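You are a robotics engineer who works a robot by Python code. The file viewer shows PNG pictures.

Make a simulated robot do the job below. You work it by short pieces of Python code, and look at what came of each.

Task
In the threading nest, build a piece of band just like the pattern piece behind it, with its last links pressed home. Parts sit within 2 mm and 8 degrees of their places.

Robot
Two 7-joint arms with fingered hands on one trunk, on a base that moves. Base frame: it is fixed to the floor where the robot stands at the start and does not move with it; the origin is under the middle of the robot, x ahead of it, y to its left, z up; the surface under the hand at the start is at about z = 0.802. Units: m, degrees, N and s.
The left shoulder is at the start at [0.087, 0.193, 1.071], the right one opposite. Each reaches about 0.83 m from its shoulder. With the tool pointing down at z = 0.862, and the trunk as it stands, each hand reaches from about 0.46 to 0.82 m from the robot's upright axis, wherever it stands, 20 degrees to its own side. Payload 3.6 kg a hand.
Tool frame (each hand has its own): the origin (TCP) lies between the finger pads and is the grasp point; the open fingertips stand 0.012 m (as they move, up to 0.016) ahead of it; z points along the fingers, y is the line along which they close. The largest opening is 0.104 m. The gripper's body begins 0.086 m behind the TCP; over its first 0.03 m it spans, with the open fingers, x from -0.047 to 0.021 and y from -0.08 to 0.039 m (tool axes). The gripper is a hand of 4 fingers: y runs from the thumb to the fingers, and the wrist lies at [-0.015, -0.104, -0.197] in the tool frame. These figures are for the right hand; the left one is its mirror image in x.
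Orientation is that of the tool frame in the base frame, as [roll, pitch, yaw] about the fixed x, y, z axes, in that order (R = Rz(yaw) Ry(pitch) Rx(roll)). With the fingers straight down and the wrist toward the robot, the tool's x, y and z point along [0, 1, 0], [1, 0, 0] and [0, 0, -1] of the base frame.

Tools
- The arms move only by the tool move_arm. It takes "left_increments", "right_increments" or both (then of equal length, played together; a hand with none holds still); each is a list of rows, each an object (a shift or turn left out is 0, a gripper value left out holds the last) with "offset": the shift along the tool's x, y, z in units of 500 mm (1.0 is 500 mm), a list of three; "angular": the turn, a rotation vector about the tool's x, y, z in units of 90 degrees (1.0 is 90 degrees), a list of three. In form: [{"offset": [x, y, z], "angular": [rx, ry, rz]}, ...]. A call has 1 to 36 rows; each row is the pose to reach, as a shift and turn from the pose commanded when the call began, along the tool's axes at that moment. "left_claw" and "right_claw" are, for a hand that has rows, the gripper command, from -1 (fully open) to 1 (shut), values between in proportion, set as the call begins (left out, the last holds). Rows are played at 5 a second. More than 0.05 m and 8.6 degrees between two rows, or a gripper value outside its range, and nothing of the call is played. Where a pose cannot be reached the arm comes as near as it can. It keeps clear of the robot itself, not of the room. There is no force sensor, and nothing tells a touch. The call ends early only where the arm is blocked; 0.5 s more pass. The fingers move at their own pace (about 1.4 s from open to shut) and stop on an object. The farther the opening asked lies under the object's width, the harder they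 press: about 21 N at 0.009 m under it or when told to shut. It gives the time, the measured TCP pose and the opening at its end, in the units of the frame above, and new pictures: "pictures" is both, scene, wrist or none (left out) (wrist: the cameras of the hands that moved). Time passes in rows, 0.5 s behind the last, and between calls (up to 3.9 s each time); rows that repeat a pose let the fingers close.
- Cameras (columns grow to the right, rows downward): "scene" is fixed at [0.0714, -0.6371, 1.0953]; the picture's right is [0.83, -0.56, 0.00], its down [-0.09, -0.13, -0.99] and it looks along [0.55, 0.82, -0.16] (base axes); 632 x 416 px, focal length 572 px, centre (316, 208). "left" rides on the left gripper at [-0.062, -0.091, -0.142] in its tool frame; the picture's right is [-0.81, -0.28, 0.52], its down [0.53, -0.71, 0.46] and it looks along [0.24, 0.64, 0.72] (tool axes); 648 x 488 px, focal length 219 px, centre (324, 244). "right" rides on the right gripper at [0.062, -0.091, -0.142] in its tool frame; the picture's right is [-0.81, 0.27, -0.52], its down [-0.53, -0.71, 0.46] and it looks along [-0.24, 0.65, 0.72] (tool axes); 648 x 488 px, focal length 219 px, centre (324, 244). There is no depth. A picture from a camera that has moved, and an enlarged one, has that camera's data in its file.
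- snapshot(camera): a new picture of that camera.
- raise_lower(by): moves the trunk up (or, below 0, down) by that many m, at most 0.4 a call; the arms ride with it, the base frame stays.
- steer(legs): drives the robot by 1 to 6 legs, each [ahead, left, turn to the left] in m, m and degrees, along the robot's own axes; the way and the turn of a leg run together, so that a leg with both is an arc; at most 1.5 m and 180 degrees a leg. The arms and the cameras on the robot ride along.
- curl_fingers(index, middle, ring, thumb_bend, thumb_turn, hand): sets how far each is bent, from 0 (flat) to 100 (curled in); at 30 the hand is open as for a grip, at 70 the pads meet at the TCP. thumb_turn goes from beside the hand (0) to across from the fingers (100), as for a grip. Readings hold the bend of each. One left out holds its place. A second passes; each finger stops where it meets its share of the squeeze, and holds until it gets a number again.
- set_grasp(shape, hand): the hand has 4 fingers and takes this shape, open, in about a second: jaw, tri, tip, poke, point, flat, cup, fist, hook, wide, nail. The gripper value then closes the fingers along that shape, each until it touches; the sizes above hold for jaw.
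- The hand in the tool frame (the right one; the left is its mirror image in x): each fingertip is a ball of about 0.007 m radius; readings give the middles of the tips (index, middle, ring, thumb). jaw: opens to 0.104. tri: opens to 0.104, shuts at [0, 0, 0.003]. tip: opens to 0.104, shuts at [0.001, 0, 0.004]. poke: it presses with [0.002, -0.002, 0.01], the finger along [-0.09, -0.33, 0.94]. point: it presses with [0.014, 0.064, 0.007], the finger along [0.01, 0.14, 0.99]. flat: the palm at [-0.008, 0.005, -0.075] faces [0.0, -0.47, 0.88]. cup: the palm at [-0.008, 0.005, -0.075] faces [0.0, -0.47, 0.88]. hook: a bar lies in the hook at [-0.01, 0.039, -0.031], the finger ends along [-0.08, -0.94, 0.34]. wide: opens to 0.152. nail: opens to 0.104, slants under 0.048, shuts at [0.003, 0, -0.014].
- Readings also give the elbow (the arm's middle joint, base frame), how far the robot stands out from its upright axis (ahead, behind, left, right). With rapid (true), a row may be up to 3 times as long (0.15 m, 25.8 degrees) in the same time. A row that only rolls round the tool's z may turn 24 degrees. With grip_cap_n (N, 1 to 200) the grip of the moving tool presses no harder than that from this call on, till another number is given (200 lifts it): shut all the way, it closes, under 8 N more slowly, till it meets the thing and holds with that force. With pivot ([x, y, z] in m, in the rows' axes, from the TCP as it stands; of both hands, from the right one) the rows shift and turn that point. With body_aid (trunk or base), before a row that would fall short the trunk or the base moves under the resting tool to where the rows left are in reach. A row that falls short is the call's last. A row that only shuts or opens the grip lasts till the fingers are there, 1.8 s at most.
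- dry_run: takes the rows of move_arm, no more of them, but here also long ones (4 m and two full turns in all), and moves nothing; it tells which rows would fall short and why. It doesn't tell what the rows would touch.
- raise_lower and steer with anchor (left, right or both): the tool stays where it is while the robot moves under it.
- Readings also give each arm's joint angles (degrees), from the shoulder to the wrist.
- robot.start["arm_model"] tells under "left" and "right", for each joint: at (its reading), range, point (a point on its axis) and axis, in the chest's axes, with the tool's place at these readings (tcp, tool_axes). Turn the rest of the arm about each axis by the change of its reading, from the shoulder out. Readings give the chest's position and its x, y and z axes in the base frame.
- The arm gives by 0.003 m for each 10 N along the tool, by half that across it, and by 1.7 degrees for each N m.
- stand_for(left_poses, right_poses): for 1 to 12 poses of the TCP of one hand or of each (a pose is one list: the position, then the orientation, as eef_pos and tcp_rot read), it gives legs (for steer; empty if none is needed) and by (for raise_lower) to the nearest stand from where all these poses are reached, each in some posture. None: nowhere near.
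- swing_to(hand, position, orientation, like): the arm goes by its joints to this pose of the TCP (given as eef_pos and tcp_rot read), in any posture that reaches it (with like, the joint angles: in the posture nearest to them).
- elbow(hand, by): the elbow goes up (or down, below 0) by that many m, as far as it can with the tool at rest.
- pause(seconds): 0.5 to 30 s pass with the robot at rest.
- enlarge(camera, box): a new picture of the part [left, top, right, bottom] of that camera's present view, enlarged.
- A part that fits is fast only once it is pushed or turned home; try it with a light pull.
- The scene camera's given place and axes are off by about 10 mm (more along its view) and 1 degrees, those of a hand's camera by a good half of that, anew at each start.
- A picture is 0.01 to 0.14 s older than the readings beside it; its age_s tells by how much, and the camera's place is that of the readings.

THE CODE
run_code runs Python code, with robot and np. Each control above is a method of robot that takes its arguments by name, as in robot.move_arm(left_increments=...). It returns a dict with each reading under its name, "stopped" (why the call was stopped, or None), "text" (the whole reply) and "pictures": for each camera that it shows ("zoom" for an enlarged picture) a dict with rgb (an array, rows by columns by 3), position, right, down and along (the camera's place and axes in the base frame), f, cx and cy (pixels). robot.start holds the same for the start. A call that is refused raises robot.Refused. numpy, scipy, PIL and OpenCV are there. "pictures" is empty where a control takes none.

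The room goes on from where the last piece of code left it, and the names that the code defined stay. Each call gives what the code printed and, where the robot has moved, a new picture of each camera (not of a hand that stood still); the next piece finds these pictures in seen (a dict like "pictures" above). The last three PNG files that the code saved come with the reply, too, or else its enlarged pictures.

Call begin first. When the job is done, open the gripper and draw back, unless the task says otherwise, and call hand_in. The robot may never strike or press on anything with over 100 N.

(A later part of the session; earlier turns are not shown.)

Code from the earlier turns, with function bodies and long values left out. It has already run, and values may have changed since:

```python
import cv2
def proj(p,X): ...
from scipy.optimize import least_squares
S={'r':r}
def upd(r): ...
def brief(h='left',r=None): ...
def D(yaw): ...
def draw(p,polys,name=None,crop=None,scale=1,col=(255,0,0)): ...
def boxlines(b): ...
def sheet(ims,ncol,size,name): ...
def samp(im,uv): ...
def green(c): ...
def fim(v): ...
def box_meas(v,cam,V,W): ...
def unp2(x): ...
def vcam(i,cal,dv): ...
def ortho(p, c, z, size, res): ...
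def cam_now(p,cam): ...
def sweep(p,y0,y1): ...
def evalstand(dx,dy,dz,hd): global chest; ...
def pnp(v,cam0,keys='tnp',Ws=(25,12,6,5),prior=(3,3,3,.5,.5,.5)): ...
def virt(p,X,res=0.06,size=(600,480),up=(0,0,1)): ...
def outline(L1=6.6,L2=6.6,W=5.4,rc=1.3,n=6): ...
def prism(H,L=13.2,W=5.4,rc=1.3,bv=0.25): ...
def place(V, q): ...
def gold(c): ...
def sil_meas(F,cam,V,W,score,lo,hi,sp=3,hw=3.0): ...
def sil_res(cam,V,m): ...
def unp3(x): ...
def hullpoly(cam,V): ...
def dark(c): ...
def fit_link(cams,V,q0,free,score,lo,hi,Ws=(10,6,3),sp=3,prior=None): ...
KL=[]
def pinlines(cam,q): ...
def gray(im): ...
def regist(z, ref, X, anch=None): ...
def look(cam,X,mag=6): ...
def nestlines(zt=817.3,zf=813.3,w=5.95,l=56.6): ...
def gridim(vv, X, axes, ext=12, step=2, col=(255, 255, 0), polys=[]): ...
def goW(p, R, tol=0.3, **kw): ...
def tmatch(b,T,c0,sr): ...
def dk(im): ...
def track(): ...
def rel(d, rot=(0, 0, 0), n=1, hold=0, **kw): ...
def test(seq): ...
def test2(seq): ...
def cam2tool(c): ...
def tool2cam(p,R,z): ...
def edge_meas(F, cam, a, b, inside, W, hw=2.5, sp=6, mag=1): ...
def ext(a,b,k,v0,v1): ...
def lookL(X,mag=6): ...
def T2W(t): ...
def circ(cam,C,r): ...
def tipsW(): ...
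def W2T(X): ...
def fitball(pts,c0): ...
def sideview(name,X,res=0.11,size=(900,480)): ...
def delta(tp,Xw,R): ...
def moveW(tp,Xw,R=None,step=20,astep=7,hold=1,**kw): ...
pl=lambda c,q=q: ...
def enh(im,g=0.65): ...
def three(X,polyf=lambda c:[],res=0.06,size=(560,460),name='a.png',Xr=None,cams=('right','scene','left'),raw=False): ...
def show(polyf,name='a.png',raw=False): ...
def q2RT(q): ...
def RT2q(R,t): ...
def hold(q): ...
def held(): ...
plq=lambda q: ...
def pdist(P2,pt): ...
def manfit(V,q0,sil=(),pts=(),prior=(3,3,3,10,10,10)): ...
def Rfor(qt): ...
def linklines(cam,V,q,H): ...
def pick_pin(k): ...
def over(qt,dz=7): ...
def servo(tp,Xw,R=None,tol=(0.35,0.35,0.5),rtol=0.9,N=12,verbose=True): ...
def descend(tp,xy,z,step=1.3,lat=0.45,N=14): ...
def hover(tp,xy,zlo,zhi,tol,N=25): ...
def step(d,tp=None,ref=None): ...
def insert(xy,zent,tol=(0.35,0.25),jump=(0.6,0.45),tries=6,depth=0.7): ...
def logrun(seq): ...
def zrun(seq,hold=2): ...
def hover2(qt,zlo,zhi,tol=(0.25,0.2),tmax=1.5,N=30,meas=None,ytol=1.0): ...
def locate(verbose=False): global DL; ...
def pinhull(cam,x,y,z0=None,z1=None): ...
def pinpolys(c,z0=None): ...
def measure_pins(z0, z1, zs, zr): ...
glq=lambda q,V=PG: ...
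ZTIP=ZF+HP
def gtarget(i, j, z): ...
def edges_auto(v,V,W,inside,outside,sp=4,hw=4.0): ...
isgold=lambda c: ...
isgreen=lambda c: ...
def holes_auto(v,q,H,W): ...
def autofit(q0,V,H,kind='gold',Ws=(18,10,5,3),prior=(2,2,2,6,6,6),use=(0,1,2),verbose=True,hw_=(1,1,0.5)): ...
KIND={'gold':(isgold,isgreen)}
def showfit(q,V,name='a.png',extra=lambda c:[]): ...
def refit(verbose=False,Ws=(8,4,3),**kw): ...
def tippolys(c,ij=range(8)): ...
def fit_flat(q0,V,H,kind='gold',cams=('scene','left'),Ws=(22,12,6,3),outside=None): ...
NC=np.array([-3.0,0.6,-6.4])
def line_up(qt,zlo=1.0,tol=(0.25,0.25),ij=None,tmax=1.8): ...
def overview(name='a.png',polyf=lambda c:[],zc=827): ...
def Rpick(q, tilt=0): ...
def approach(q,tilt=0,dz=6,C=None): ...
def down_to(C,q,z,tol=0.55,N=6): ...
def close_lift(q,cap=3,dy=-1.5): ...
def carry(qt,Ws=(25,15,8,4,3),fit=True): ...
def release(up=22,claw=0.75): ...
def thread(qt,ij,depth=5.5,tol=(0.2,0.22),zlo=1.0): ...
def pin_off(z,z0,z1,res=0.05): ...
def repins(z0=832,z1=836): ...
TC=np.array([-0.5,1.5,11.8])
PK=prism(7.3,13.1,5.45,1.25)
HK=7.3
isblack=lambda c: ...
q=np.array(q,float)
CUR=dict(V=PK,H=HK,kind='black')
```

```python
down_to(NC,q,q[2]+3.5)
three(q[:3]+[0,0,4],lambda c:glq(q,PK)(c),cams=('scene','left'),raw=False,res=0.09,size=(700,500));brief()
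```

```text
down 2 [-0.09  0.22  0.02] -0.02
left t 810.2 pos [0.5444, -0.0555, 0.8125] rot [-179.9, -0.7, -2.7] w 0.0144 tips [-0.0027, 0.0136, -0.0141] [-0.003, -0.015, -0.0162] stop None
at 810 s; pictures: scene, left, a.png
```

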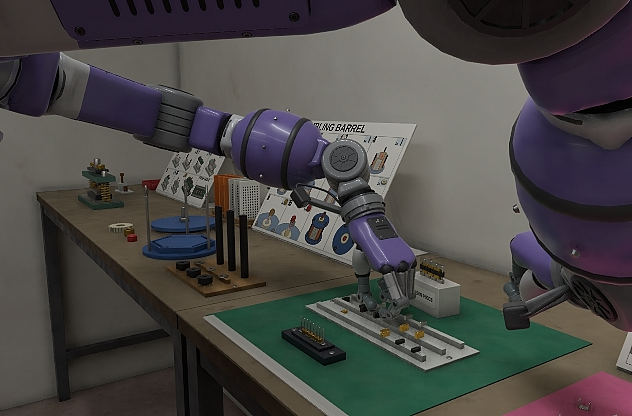

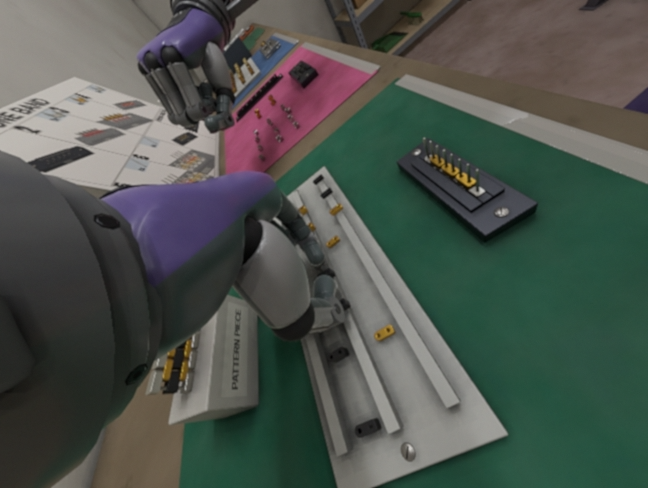

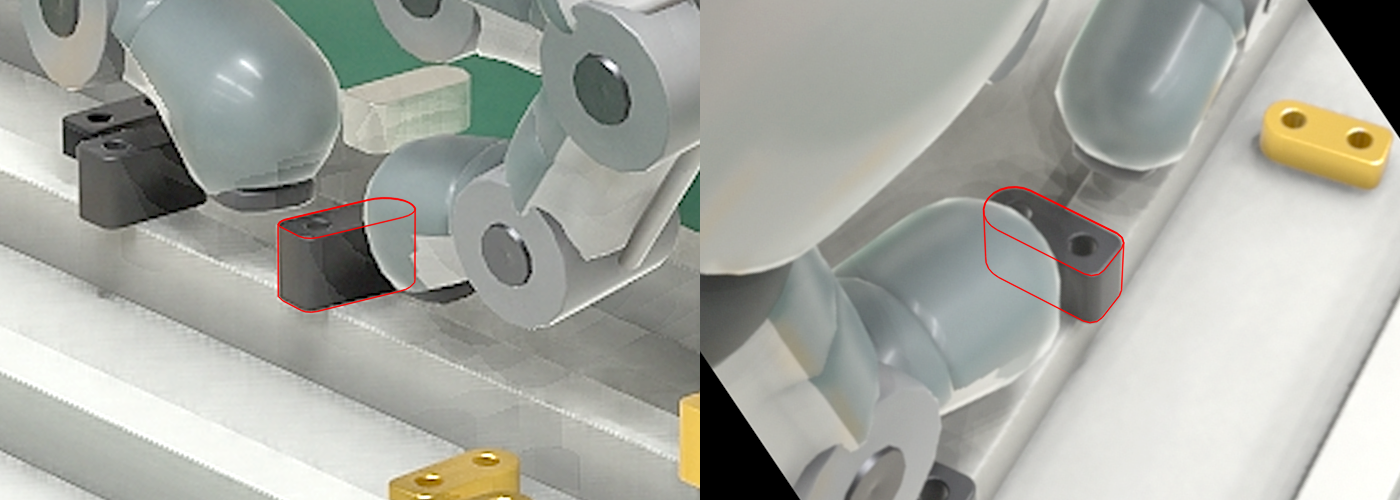

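```python
close_lift(q,cap=3,dy=-1.0)
q0=held();three(q0[:3]+[0,0,3],lambda c:glq(q0,PK)(c),cams=('scene','left'),raw=True,res=0.05,size=(560,420))
```

```text
left t 813.4 pos [0.5443, -0.0556, 0.8127] rot [-179.9, -0.7, -2.7] w 0.0 tips [-0.0043, 0.0061, -0.0137] [-0.0025, -0.0109, -0.0143] stop None
left t 815.6 pos [0.5438, -0.0557, 0.8605] rot [-179.9, -0.6, -2.6] w 0.0 tips [-0.0043, 0.0061, -0.0137] [-0.0025, -0.0109, -0.0143] stop None
at 816 s; pictures: scene, left, a.png
```

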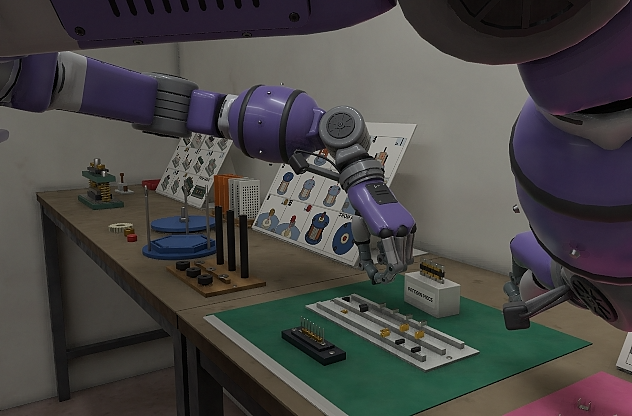

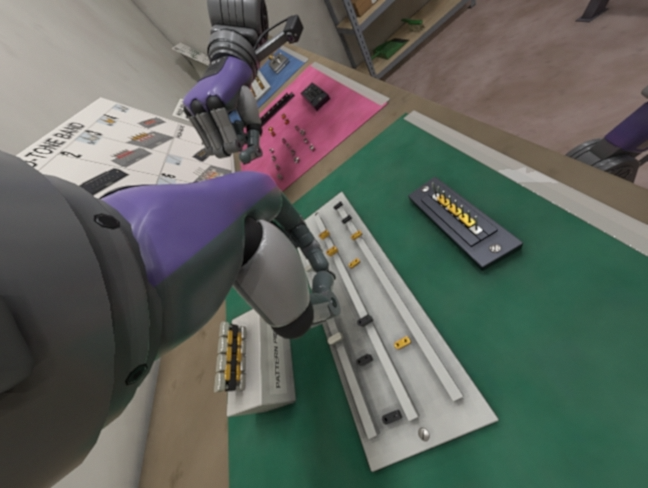

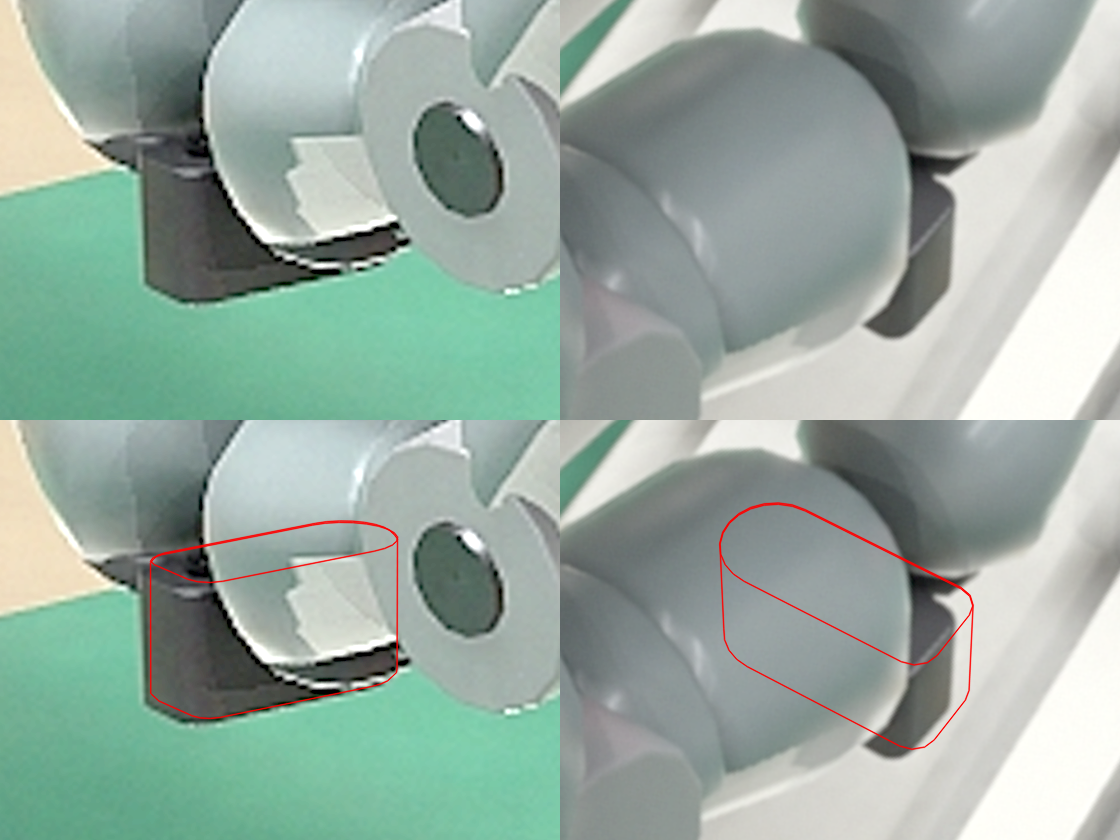

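```python
S['ht'][1]=-2.2
qt=gtarget(0,1,ZTIP);carry(qt,fit=False)
q0=held();print(q0);three(q0[:3]+[0,0,2],lambda c:glq(q0,PK)(c),raw=True,res=0.05,size=(560,480))
```

```text
[428.91 -48.58 845.87 -90.63   0.5   -0.05]
at 820 s; pictures: scene, left, a.png
```

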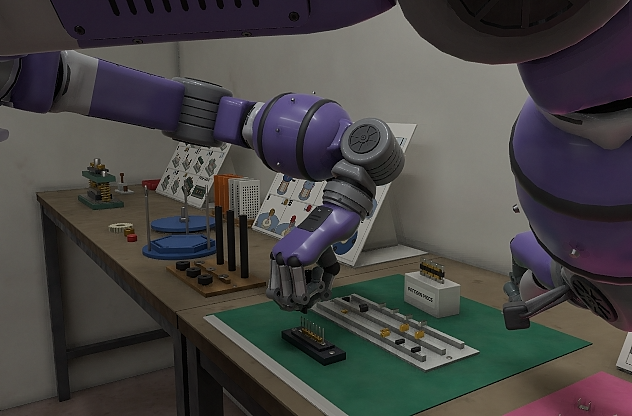

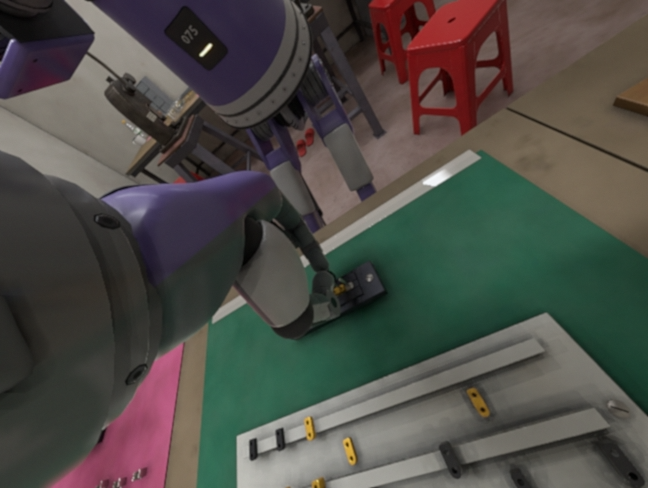

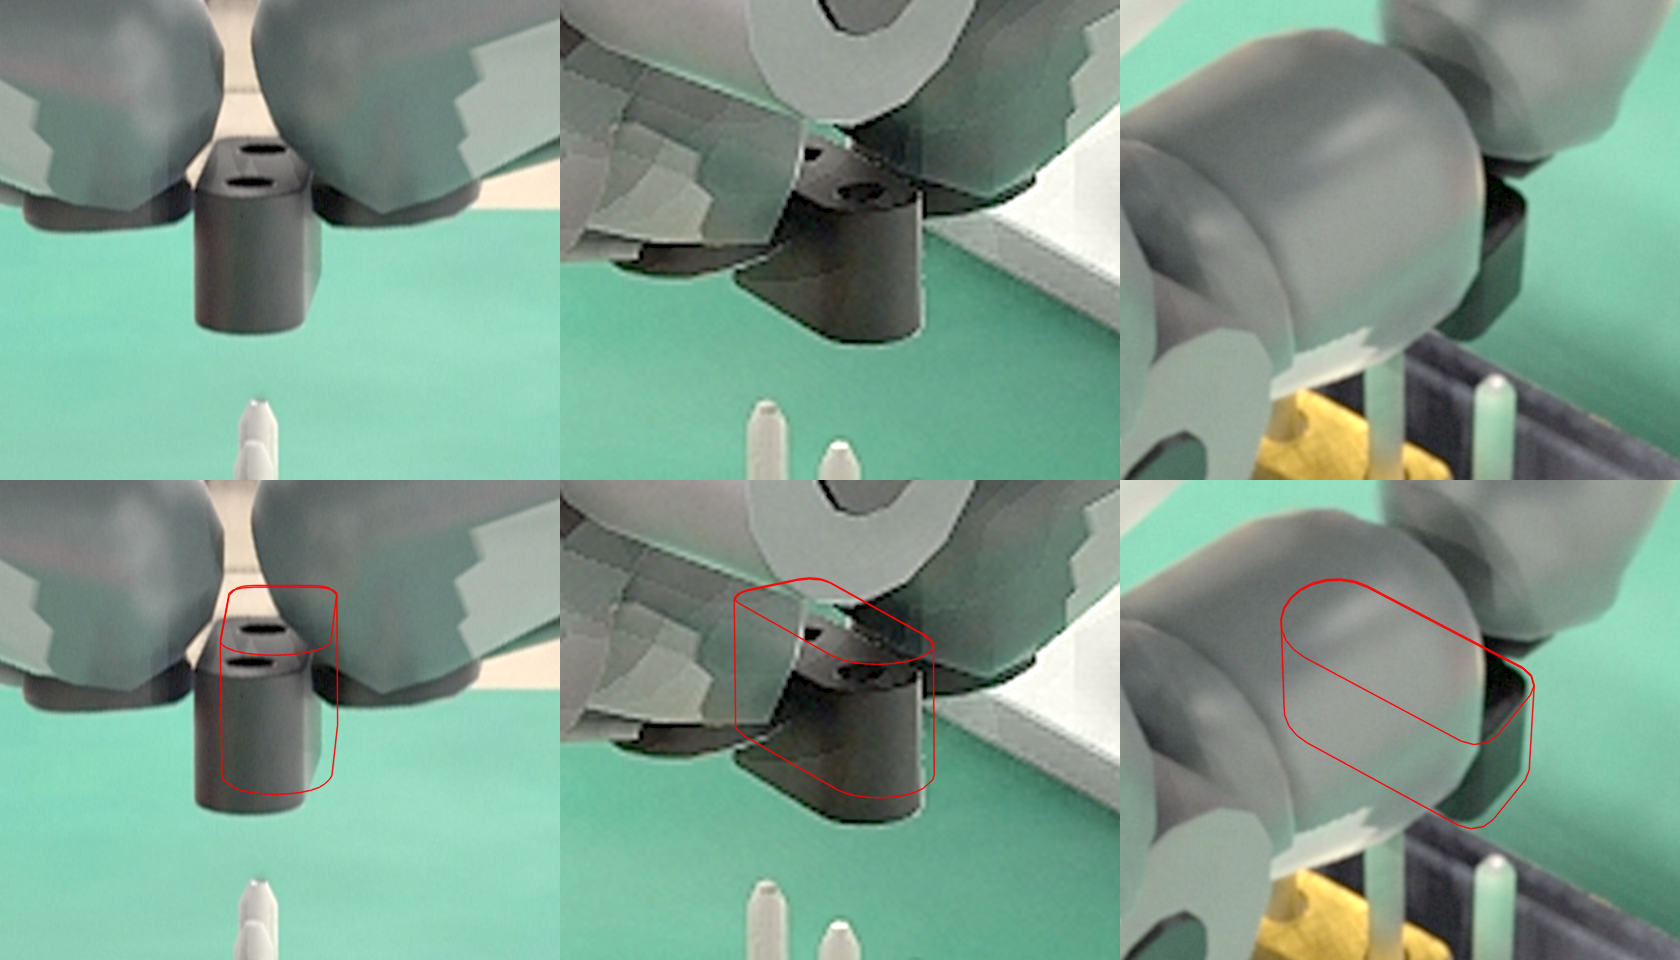

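```python
vs=S['vs']
for k,(u,v) in [(0,(250,270)),(0,(310,270)),(0,(150,300)),(1,(310,280)),(1,(230,270)),(1,(420,300)),(2,(385,270)),(2,(370,310)),(2,(430,290))]:
    c=vs[k]['rgb'][v-3:v+4,u-3:u+4].reshape(-1,3).mean(0);print(k,u,v,c.round(0),round(float(green(c)),3))
qm=manfit(PK,q0,sil=[(0,195,250),(0,195,310),(0,250,334),(0,320,260),(0,305,322),(1,735,278)[0:1]+(175,278),(1,220,315),(1,305,344),(1,361,250),(1,361,320),(2,405,230),(2,402,285),(2,380,312),(2,345,340)],pts=[(0,(3.5,0,7.2),249,182),(0,(-3.5,0,7.2),263,148),(1,(3.5,0,7.2),301,192)])
showfit(qm,PK,'b.png')
qa=autofit(qm,PK,HK,'black',Ws=(8,4,3),hw_=(1,1,0.35));showfit(qa,PK)
```

```text
0 250 270 [18. 21. 18.] 0.035
0 310 270 [52. 64. 57.] 0.052
0 150 300 [ 50. 101.  81.] 0.162
1 310 280 [12. 12. 11.] 0.021
1 230 270 [12. 12.  9.] 0.02
1 420 300 [21. 49. 36.] 0.19
2 385 270 [15. 27. 21.] 0.136
2 370 310 [13. 22. 17.] 0.115
2 430 290 [41. 75. 60.] 0.142
fit [427.8  -49.61 844.82 -93.77   0.49  -1.32] res [ 1.1  0.5  3.7  0.7 -1.3  2.6 -3.5  2.   0.1  1.3  0.9 -1.   0.9  0.3  0.1 -0.6 -0.1 -0.4  1.1 -1.3]
auto [427.93 -50.   844.76 -95.28   1.07  -3.98] [52, 70, 12] 0 res 0.25 sd [0.04 0.05 0.03 0.42 0.5  0.3 ]
at 820 s; pictures: b.png, a.png
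```

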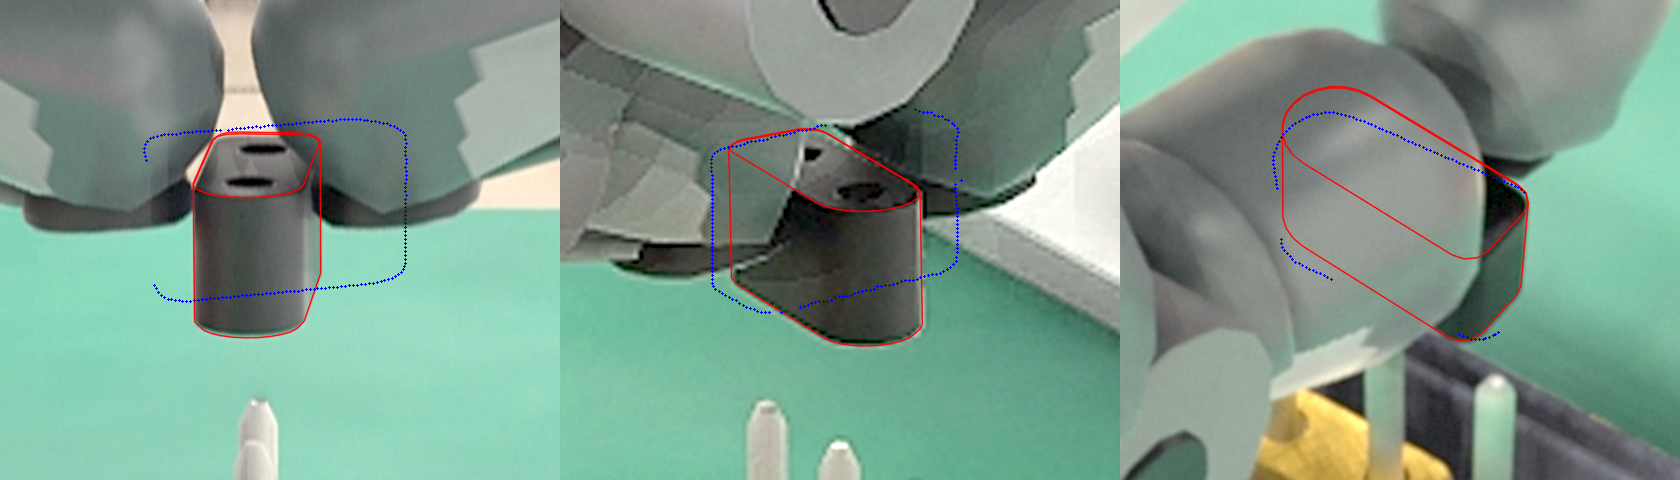

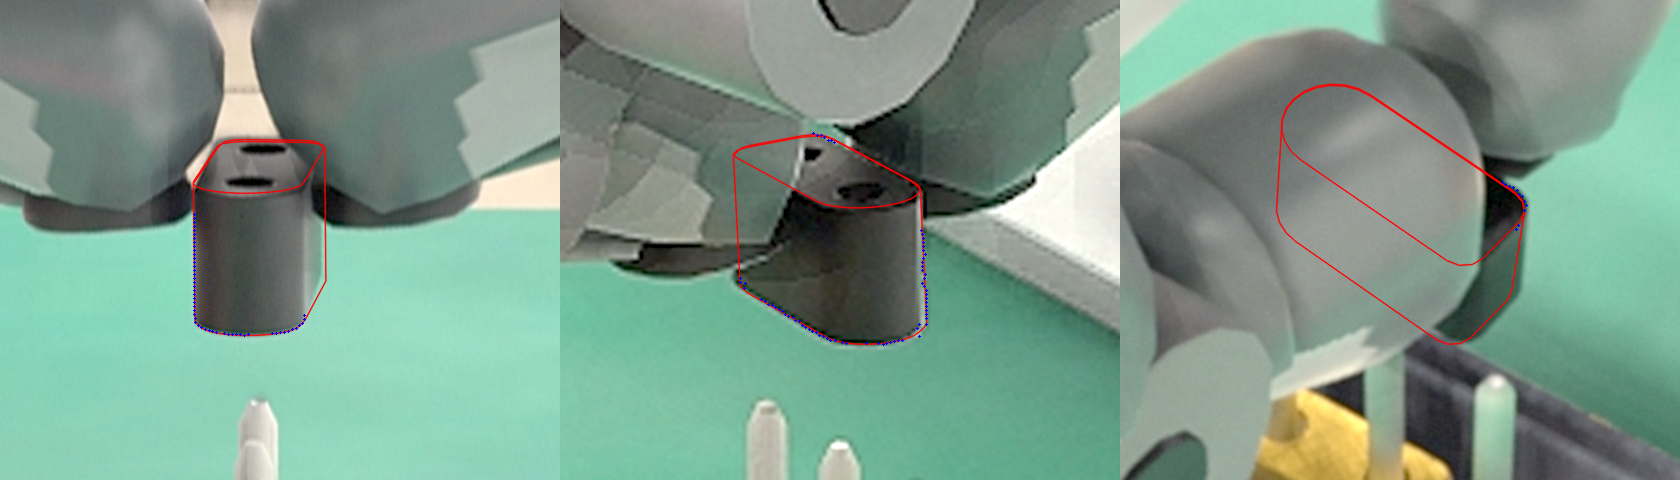

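```python
def matG(v):
    F=v['rgb'].astype(np.float32).reshape(-1,3);m=(green(F)>0.13)&(F[:,1]>30)
    return np.percentile(F[m,1],60) if m.sum()>500 else 80.
def kind_fns(kind,v):
    if kind=='black':
        g=matG(v);return (lambda c:c[...,1]<0.72*g),(lambda c:(green(c)>0.11)&(gold(c)<0.03)&(c[...,1]>0.75*g))
    return KIND[kind]
def holes_black(v,q,H,W):
    o=[];F=cv2.GaussianBlur(v['rgb'].astype(np.float32),(0,0),1.0);L=F.mean(-1)
    for s_ in(3.5,-3.5):
        a=np.linspace(0,2*np.pi,20,endpoint=False);P3=np.array([s_,0,H-0.15]);c=proj(v,place(P3,q))
        ring=lambda r_:proj(v,place(np.c_[s_+r_*np.cos(a),r_*np.sin(a),np.full(20,H-0.15)],q))
        g=np.arange(-W,W+.1,0.5);sh_=np.stack(np.meshgrid(g,g),-1).reshape(-1,1,2)
        inn=samp(L,np.concatenate([ring(0.4),ring(0.85)])[None]+sh_).mean(1);outv=np.median(samp(L,ring(1.8)[None]+sh_),axis=1)
        k=np.nanargmin(inn);sc=(outv[k]-inn[k])/(outv[k]+3)
        if sc>0.3 and np.abs(sh_[k]).max()<W:o.append((P3,c+sh_[k,0]))
    return o
def autofit(q0,V,H,kind='gold',Ws=(18,10,5,3),prior=(2,2,2,6,6,6),use=(0,1,2),verbose=True,hw_=(1,1,0.5)):
    vs=S['vs'];q=np.array(q0,float);q0=q.copy()
    fn={k:kind_fns(kind,vs[k]) for k in use}
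    for W in Ws:
        ms=[edges_auto(vs[k],place(V,q),W,*fn[k]) for k in use]
        hs=[(k,P3,uv) for k in use if k<2 for P3,uv in holes_auto(vs[k],q,H,min(W+2,12))] if kind=='gold' else []
        if kind=='black' and W<=10: hs=[(0,P3,uv) for P3,uv in holes_black(vs[0],q,H,min(W+3,10))]
        def f(x):
            Vw=place(V,x);o=[sil_res(vs[k],Vw,m)*0.5*hw_[k] for k,m in zip(use,ms)]
            o+=[(proj(vs[k],place(P3,x))-uv)*[1,0.7] for k,P3,uv in hs]
            r_=np.concatenate(o);sc=1.0 if W<6 else 3
            return np.r_[np.sign(r_)*sc*np.sqrt(np.log1p((r_/sc)**2)),(x-q0)/np.array(prior)]
        s=least_squares(f,q,x_scale=[1,1,1,5,5,5]);q=s.x
    S['ms']=list(zip(use,ms));S['hs']=hs;S['fitsd']=np.sqrt(np.diag(np.linalg.inv(s.jac.T@s.jac)))
    if verbose:print('auto',np.round(q,2),[len(m) for m in ms],len(hs),'res',round(np.median(np.abs(s.fun)),2),'sd',np.round(S['fitsd'],2))
    return q
print([matG(v) for v in vs])
qa=autofit(qm,PK,HK,'black',Ws=(8,4,3),hw_=(1,1,0.35));showfit(qa,PK)
qb=autofit(q0,PK,HK,'black',Ws=(30,20,10,6,4,3),prior=(3,3,3,10,10,12),hw_=(1,1,0.35))
```

```text
[np.float32(99.0), np.float32(66.0), np.float32(88.0)]
auto [427.78 -49.52 844.75 -94.21  -0.23  -2.38] [79, 74, 32] 2 res 0.26 sd [0.02 0.05 0.02 0.2  0.44 0.24]
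auto [427.78 -49.52 844.75 -94.21  -0.22  -2.38] [78, 74, 32] 2 res 0.27 sd [0.02 0.05 0.02 0.2  0.45 0.24]
at 820 s; pictures: a.png
```

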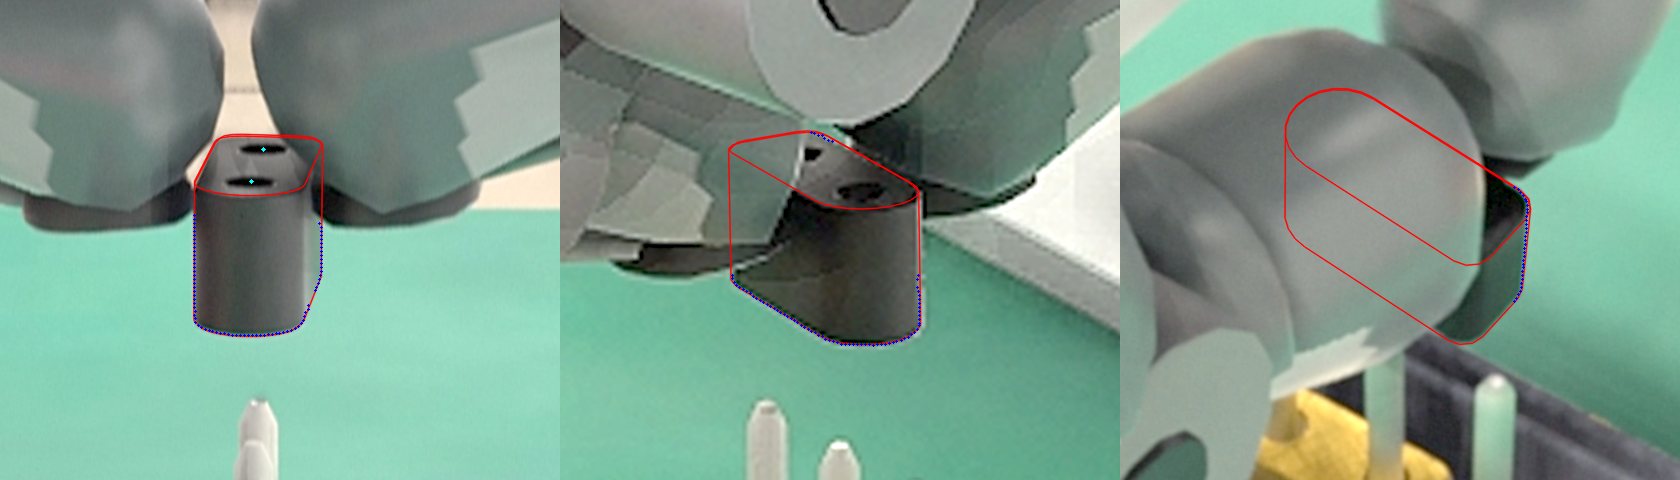

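```python
def kind_fns(kind,v):
    if kind=='black':
        g=matG(v);return (lambda c:c[...,1]<0.72*g),(lambda c:(green(c)>0.11)&(gold(c)<0.03)&(c[...,1]>0.62*g))
    return KIND[kind]
hold(qa);print(S['ht'],qt)
line_up(qt,zlo=1.0,tol=(0.2,0.22),ij=(0,1));print(S['fitsd'])
```

```text
[-2.02 -1.03 -1.61] [427.78 -46.9  837.9  -90.54   0.     0.  ]
auto [426.85 -46.38 843.72 -89.52  -0.62   0.54] [85, 82, 39] 2 res 0.33 sd [0.02 0.04 0.02 0.19 0.33 0.27]
servo 3 err [-0.19 -0.06 -0.28] rot [ 0.09  0.04 -0.27]
auto [427.61 -47.   840.88 -91.38   0.29  -0.05] [81, 81, 28] 2 res 0.3 sd [0.02 0.04 0.02 0.21 0.33 0.28]
hover 10 err [-0.19 -0.03  0.84] tilt [-0.32 -0.74  0.18]
auto [427.62 -46.91 839.76 -90.37   0.68  -0.4 ] [79, 72, 31] 2 res 0.3 sd [0.03 0.04 0.02 0.23 0.31 0.27]
  off [-0.15 -0.    1.86  0.17  0.68 -0.4 ]
[0.03 0.04 0.02 0.23 0.31 0.27]
at 836 s; pictures: scene, left, a.png
```

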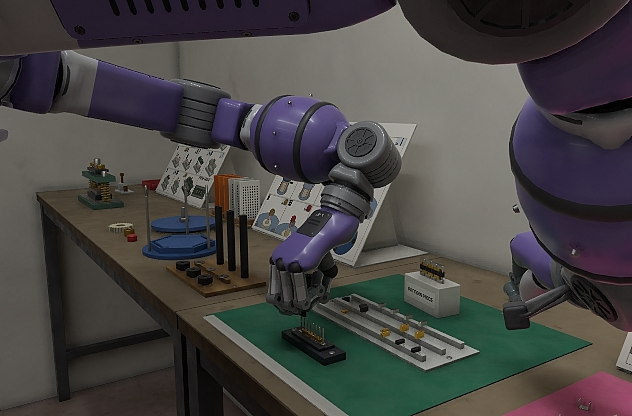

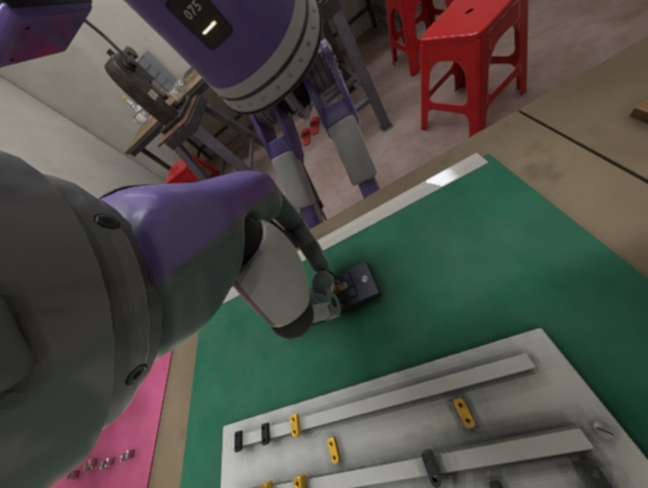

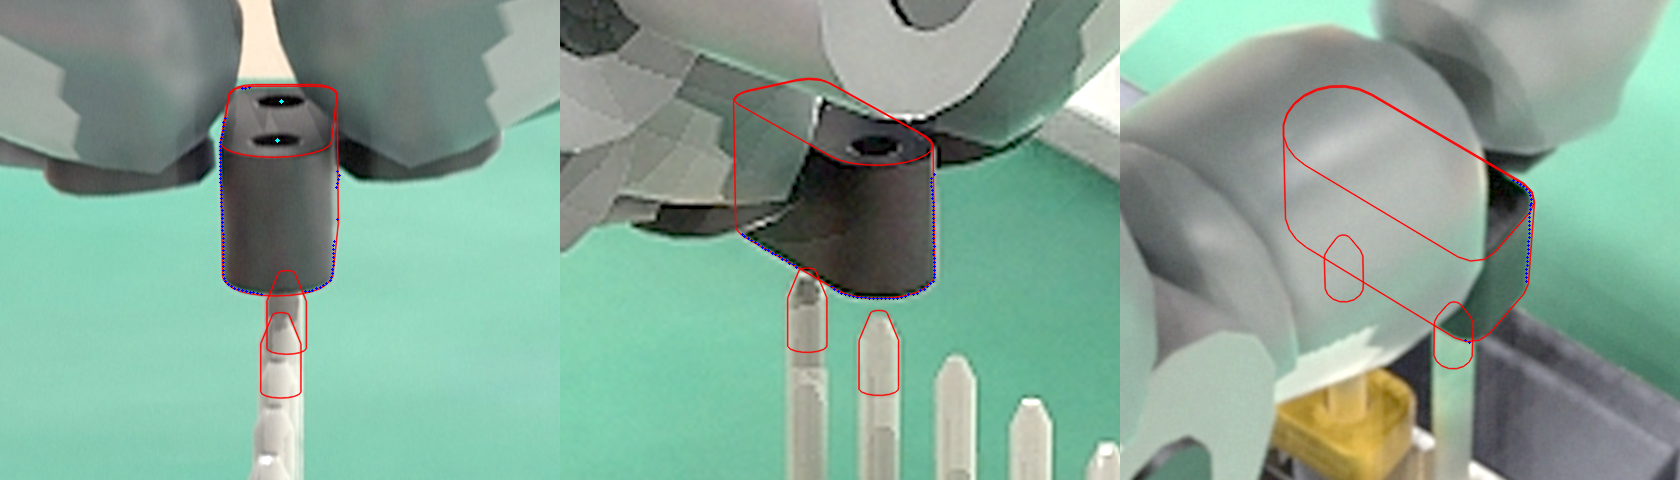

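```python
step((0,0,-5.5));brief()
q0=held();three(q0[:3]+[0,0,2],lambda c:glq(q0,CUR['V'])(c),res=0.05,size=(560,420))
```

```text
[ 0.   0.  -5.5] -> [-0.12  0.05 -3.03]
left t 836.8 pos [0.4228, -0.0486, 0.8326] rot [-177.6, 1.3, -84.9] w 0.0 tips [-0.0043, 0.0061, -0.0137] [-0.0025, -0.0109, -0.0143] stop None
at 837 s; pictures: scene, left, a.png
```

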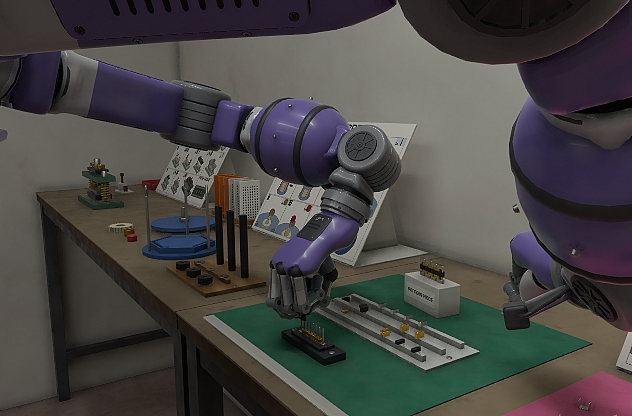

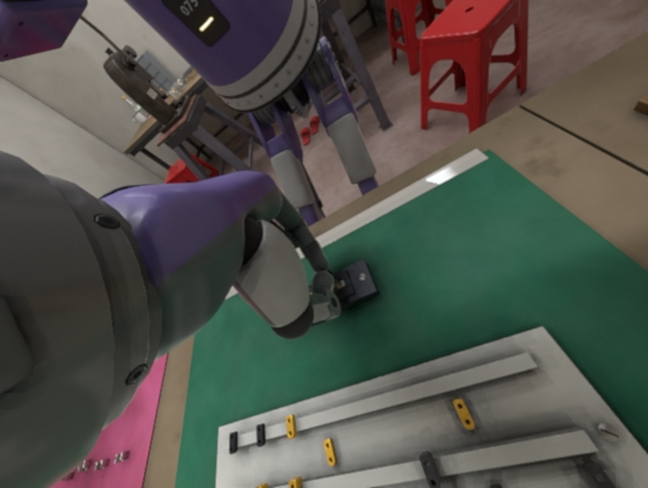

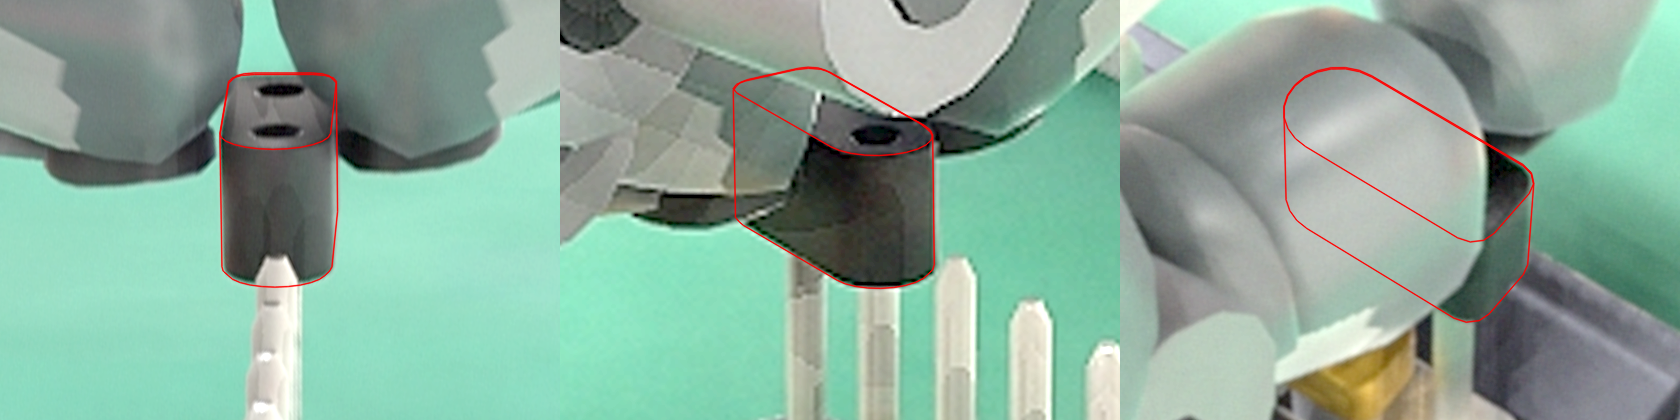

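```python
step((0,0,-3.2))
q0=held();three(q0[:3]+[0,0,2],lambda c:glq(q0,CUR['V'])(c),res=0.05,size=(560,420))
release()
```

```text
[ 0.   0.  -3.2] -> [-0.1   0.07 -6.79]
at 843 s; pictures: scene, left, a.png, c.png
```

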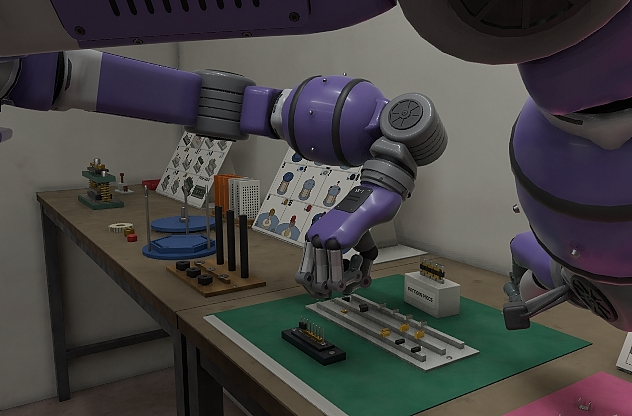

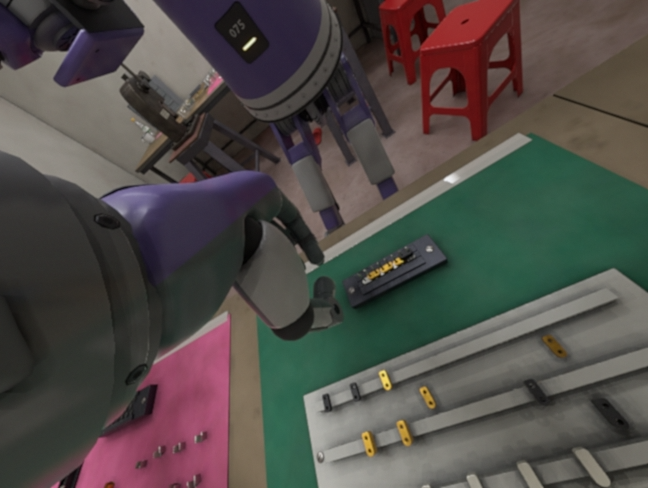

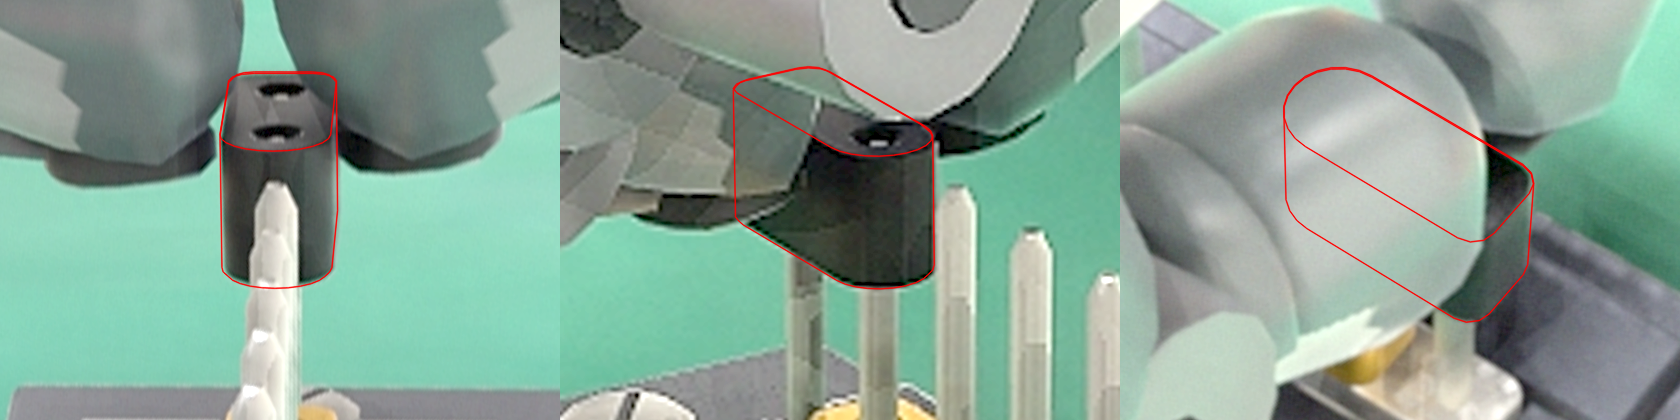

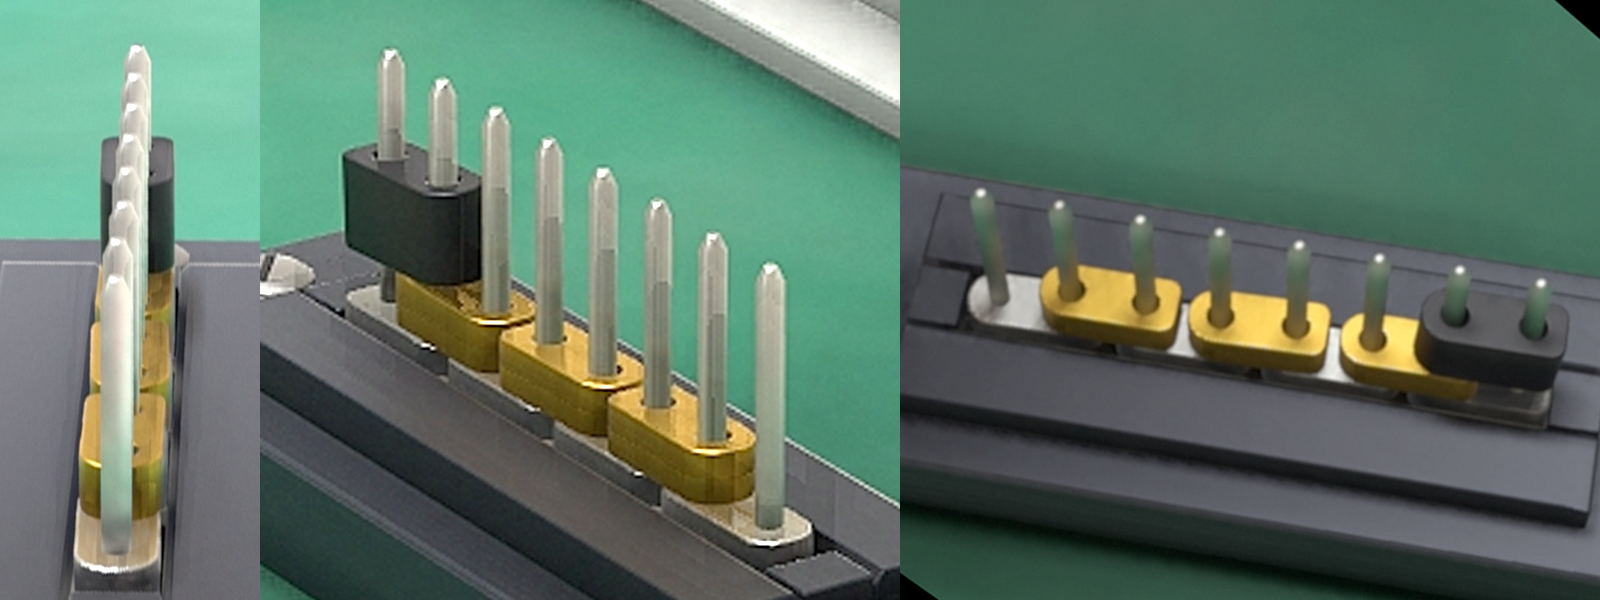

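```python
repins(832.5,836)
q=np.r_[KL[2][:4],0,0];print(q)
Rg=approach(q,tilt=0,dz=10)
three(q[:3]+[0,0,4],lambda c:glq(q,PK)(c),cams=('scene','left'),raw=False,res=0.06);brief()
```

```text
left bias mm 0.32 x [427.86 427.9  427.99 428.02 428.02 428.06 427.86 427.9 ] y [-43.39 -50.34 -57.34 -64.3  -71.31 -78.29 -85.47 -92.5 ] gaps [6.95 7.   6.96 7.   6.98 7.18 7.02]
[542.02 -26.07 815.67   0.     0.     0.  ]
servo 2 err [-0.4   0.47  0.22] rot [ 0.01 -0.17  0.14]
left t 850.2 pos [0.5434, -0.0259, 0.8189] rot [-180.0, -0.3, 2.3] w 0.0141 tips [-0.0034, 0.0145, -0.0137] [-0.0016, -0.0145, -0.015] stop None
at 850 s; pictures: scene, left, a.png
```

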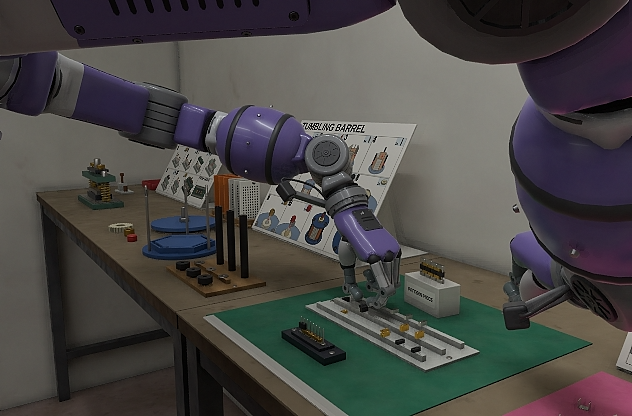

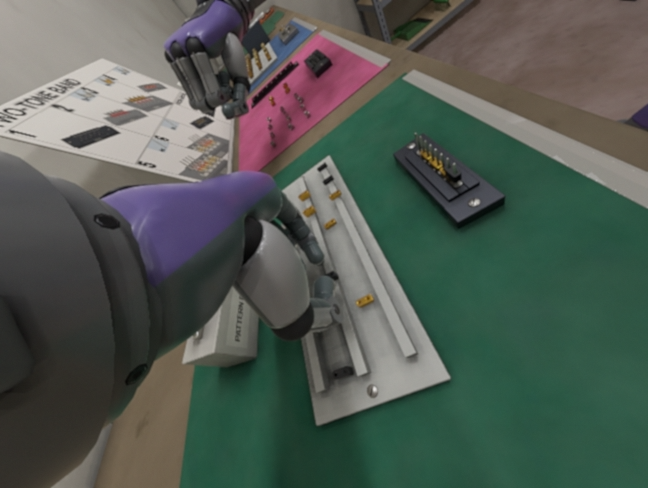

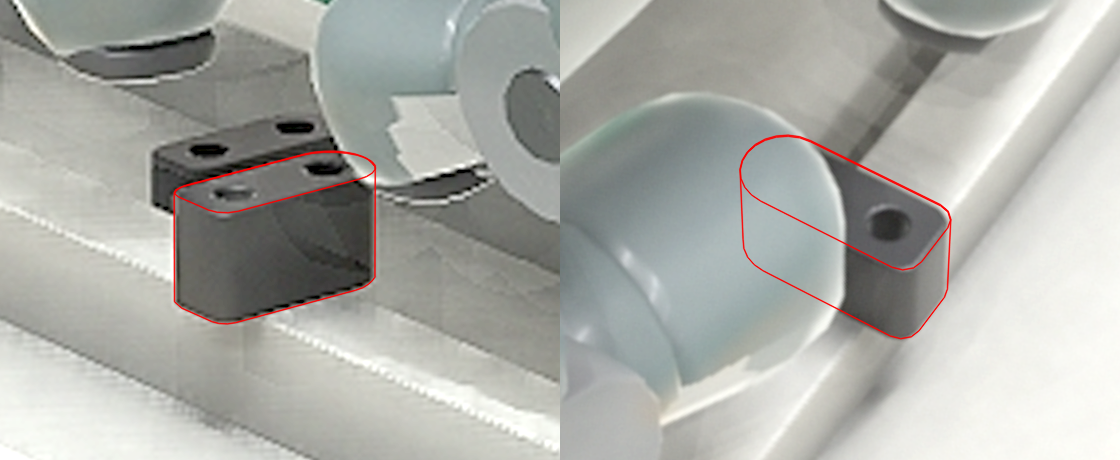

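```python
def close_lift2(q,cap=3,ht=(None,-1.0,None),dz=1.2):
    rel((0,0,0),claw=1,hold=10,cap=cap);brief();locate()
    hold(q);S['ht'][1]=ht[1];S['ht'][2]+=dz
    rel((0,0,16),n=4,hold=0);rel((0,0,32),n=3,hold=1);locate();brief()
down_to(NC,q,q[2]+3.2)
close_lift2(q)
qt=gtarget(2,3,ZTIP);carry(qt,Ws=(30,20,10,6,4,3))
```

```text
down 2 [0.43 0.16 0.3 ] -0.29
left t 855.4 pos [0.5441, -0.0273, 0.8122] rot [-180.0, -0.4, 2.3] w 0.0005 tips [-0.0034, 0.005, -0.0131] [-0.0015, -0.0114, -0.0157] stop None
left t 857.7 pos [0.5445, -0.0283, 0.8601] rot [-180.0, -0.4, 2.3] w 0.0001 tips [-0.0034, 0.005, -0.0131] [-0.0015, -0.0114, -0.0157] stop None
auto [429.29 -61.28 845.83 -93.28   0.33  -4.94] [78, 61, 49] 2 res 0.2 sd [0.03 0.05 0.02 0.21 0.41 0.25]
[-2.64 -1.5  -1.92]
at 862 s; pictures: scene, left, b.png
```

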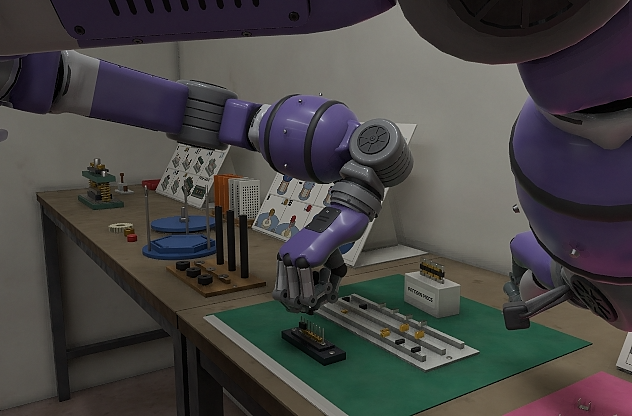

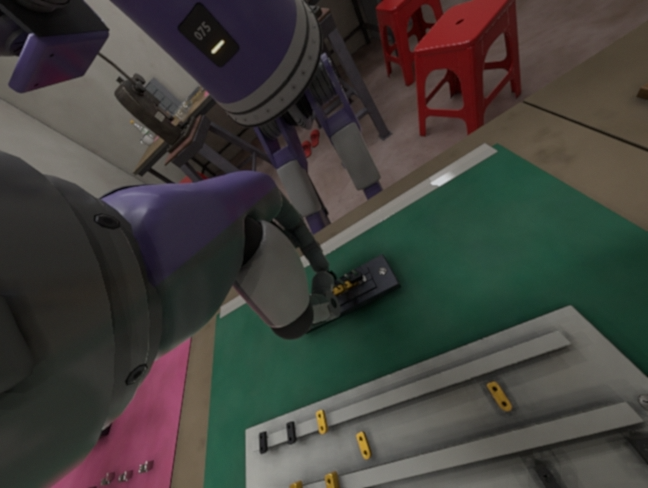

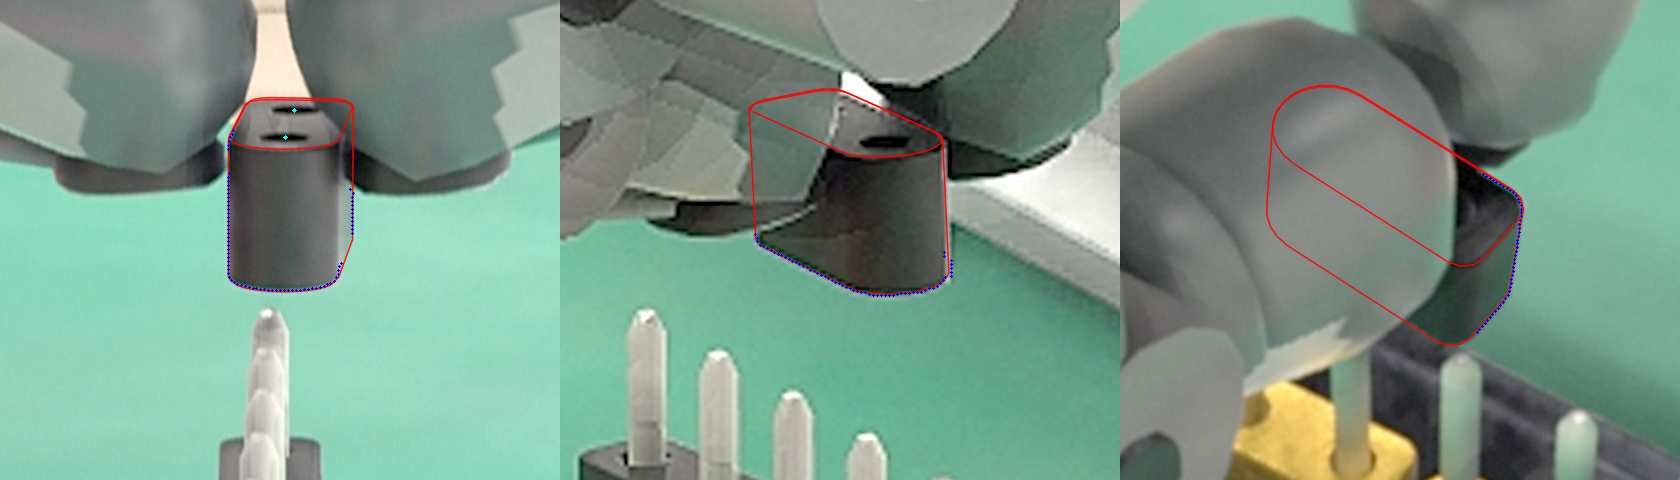

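```python
ok=thread(qt,(2,3));print(ok)
```

```text
auto [427.3  -61.18 843.56 -88.9   -0.1   -0.26] [97, 76, 38] 2 res 0.26 sd [0.02 0.04 0.02 0.2  0.29 0.21]
servo 1 err [-0.01  0.49  0.29] rot [-0.27  0.1   0.36]
auto [428.   -60.23 841.5  -89.25  -0.15  -0.24] [94, 78, 34] 2 res 0.31 sd [0.02 0.04 0.02 0.22 0.29 0.21]
hover 6 err [ 0.15 -0.14  0.44] tilt [-0.22  0.15  0.52]
auto [428.18 -61.03 839.4  -89.27  -0.23  -0.27] [93, 67, 28] 2 res 0.24 sd [0.02 0.04 0.02 0.21 0.28 0.22]
  off [ 0.18 -0.21  1.5   0.5  -0.23 -0.27]
[ 0.   0.  -5.5] -> [ 0.19 -0.27 -3.87]
left t 872.3 pos [0.4248, -0.0639, 0.831] rot [-179.4, 4.5, -84.7] w 0.0001 tips [-0.0034, 0.005, -0.0131] [-0.0015, -0.0114, -0.0157] stop None
True
at 872 s; pictures: scene, left, b.png, a.png
```

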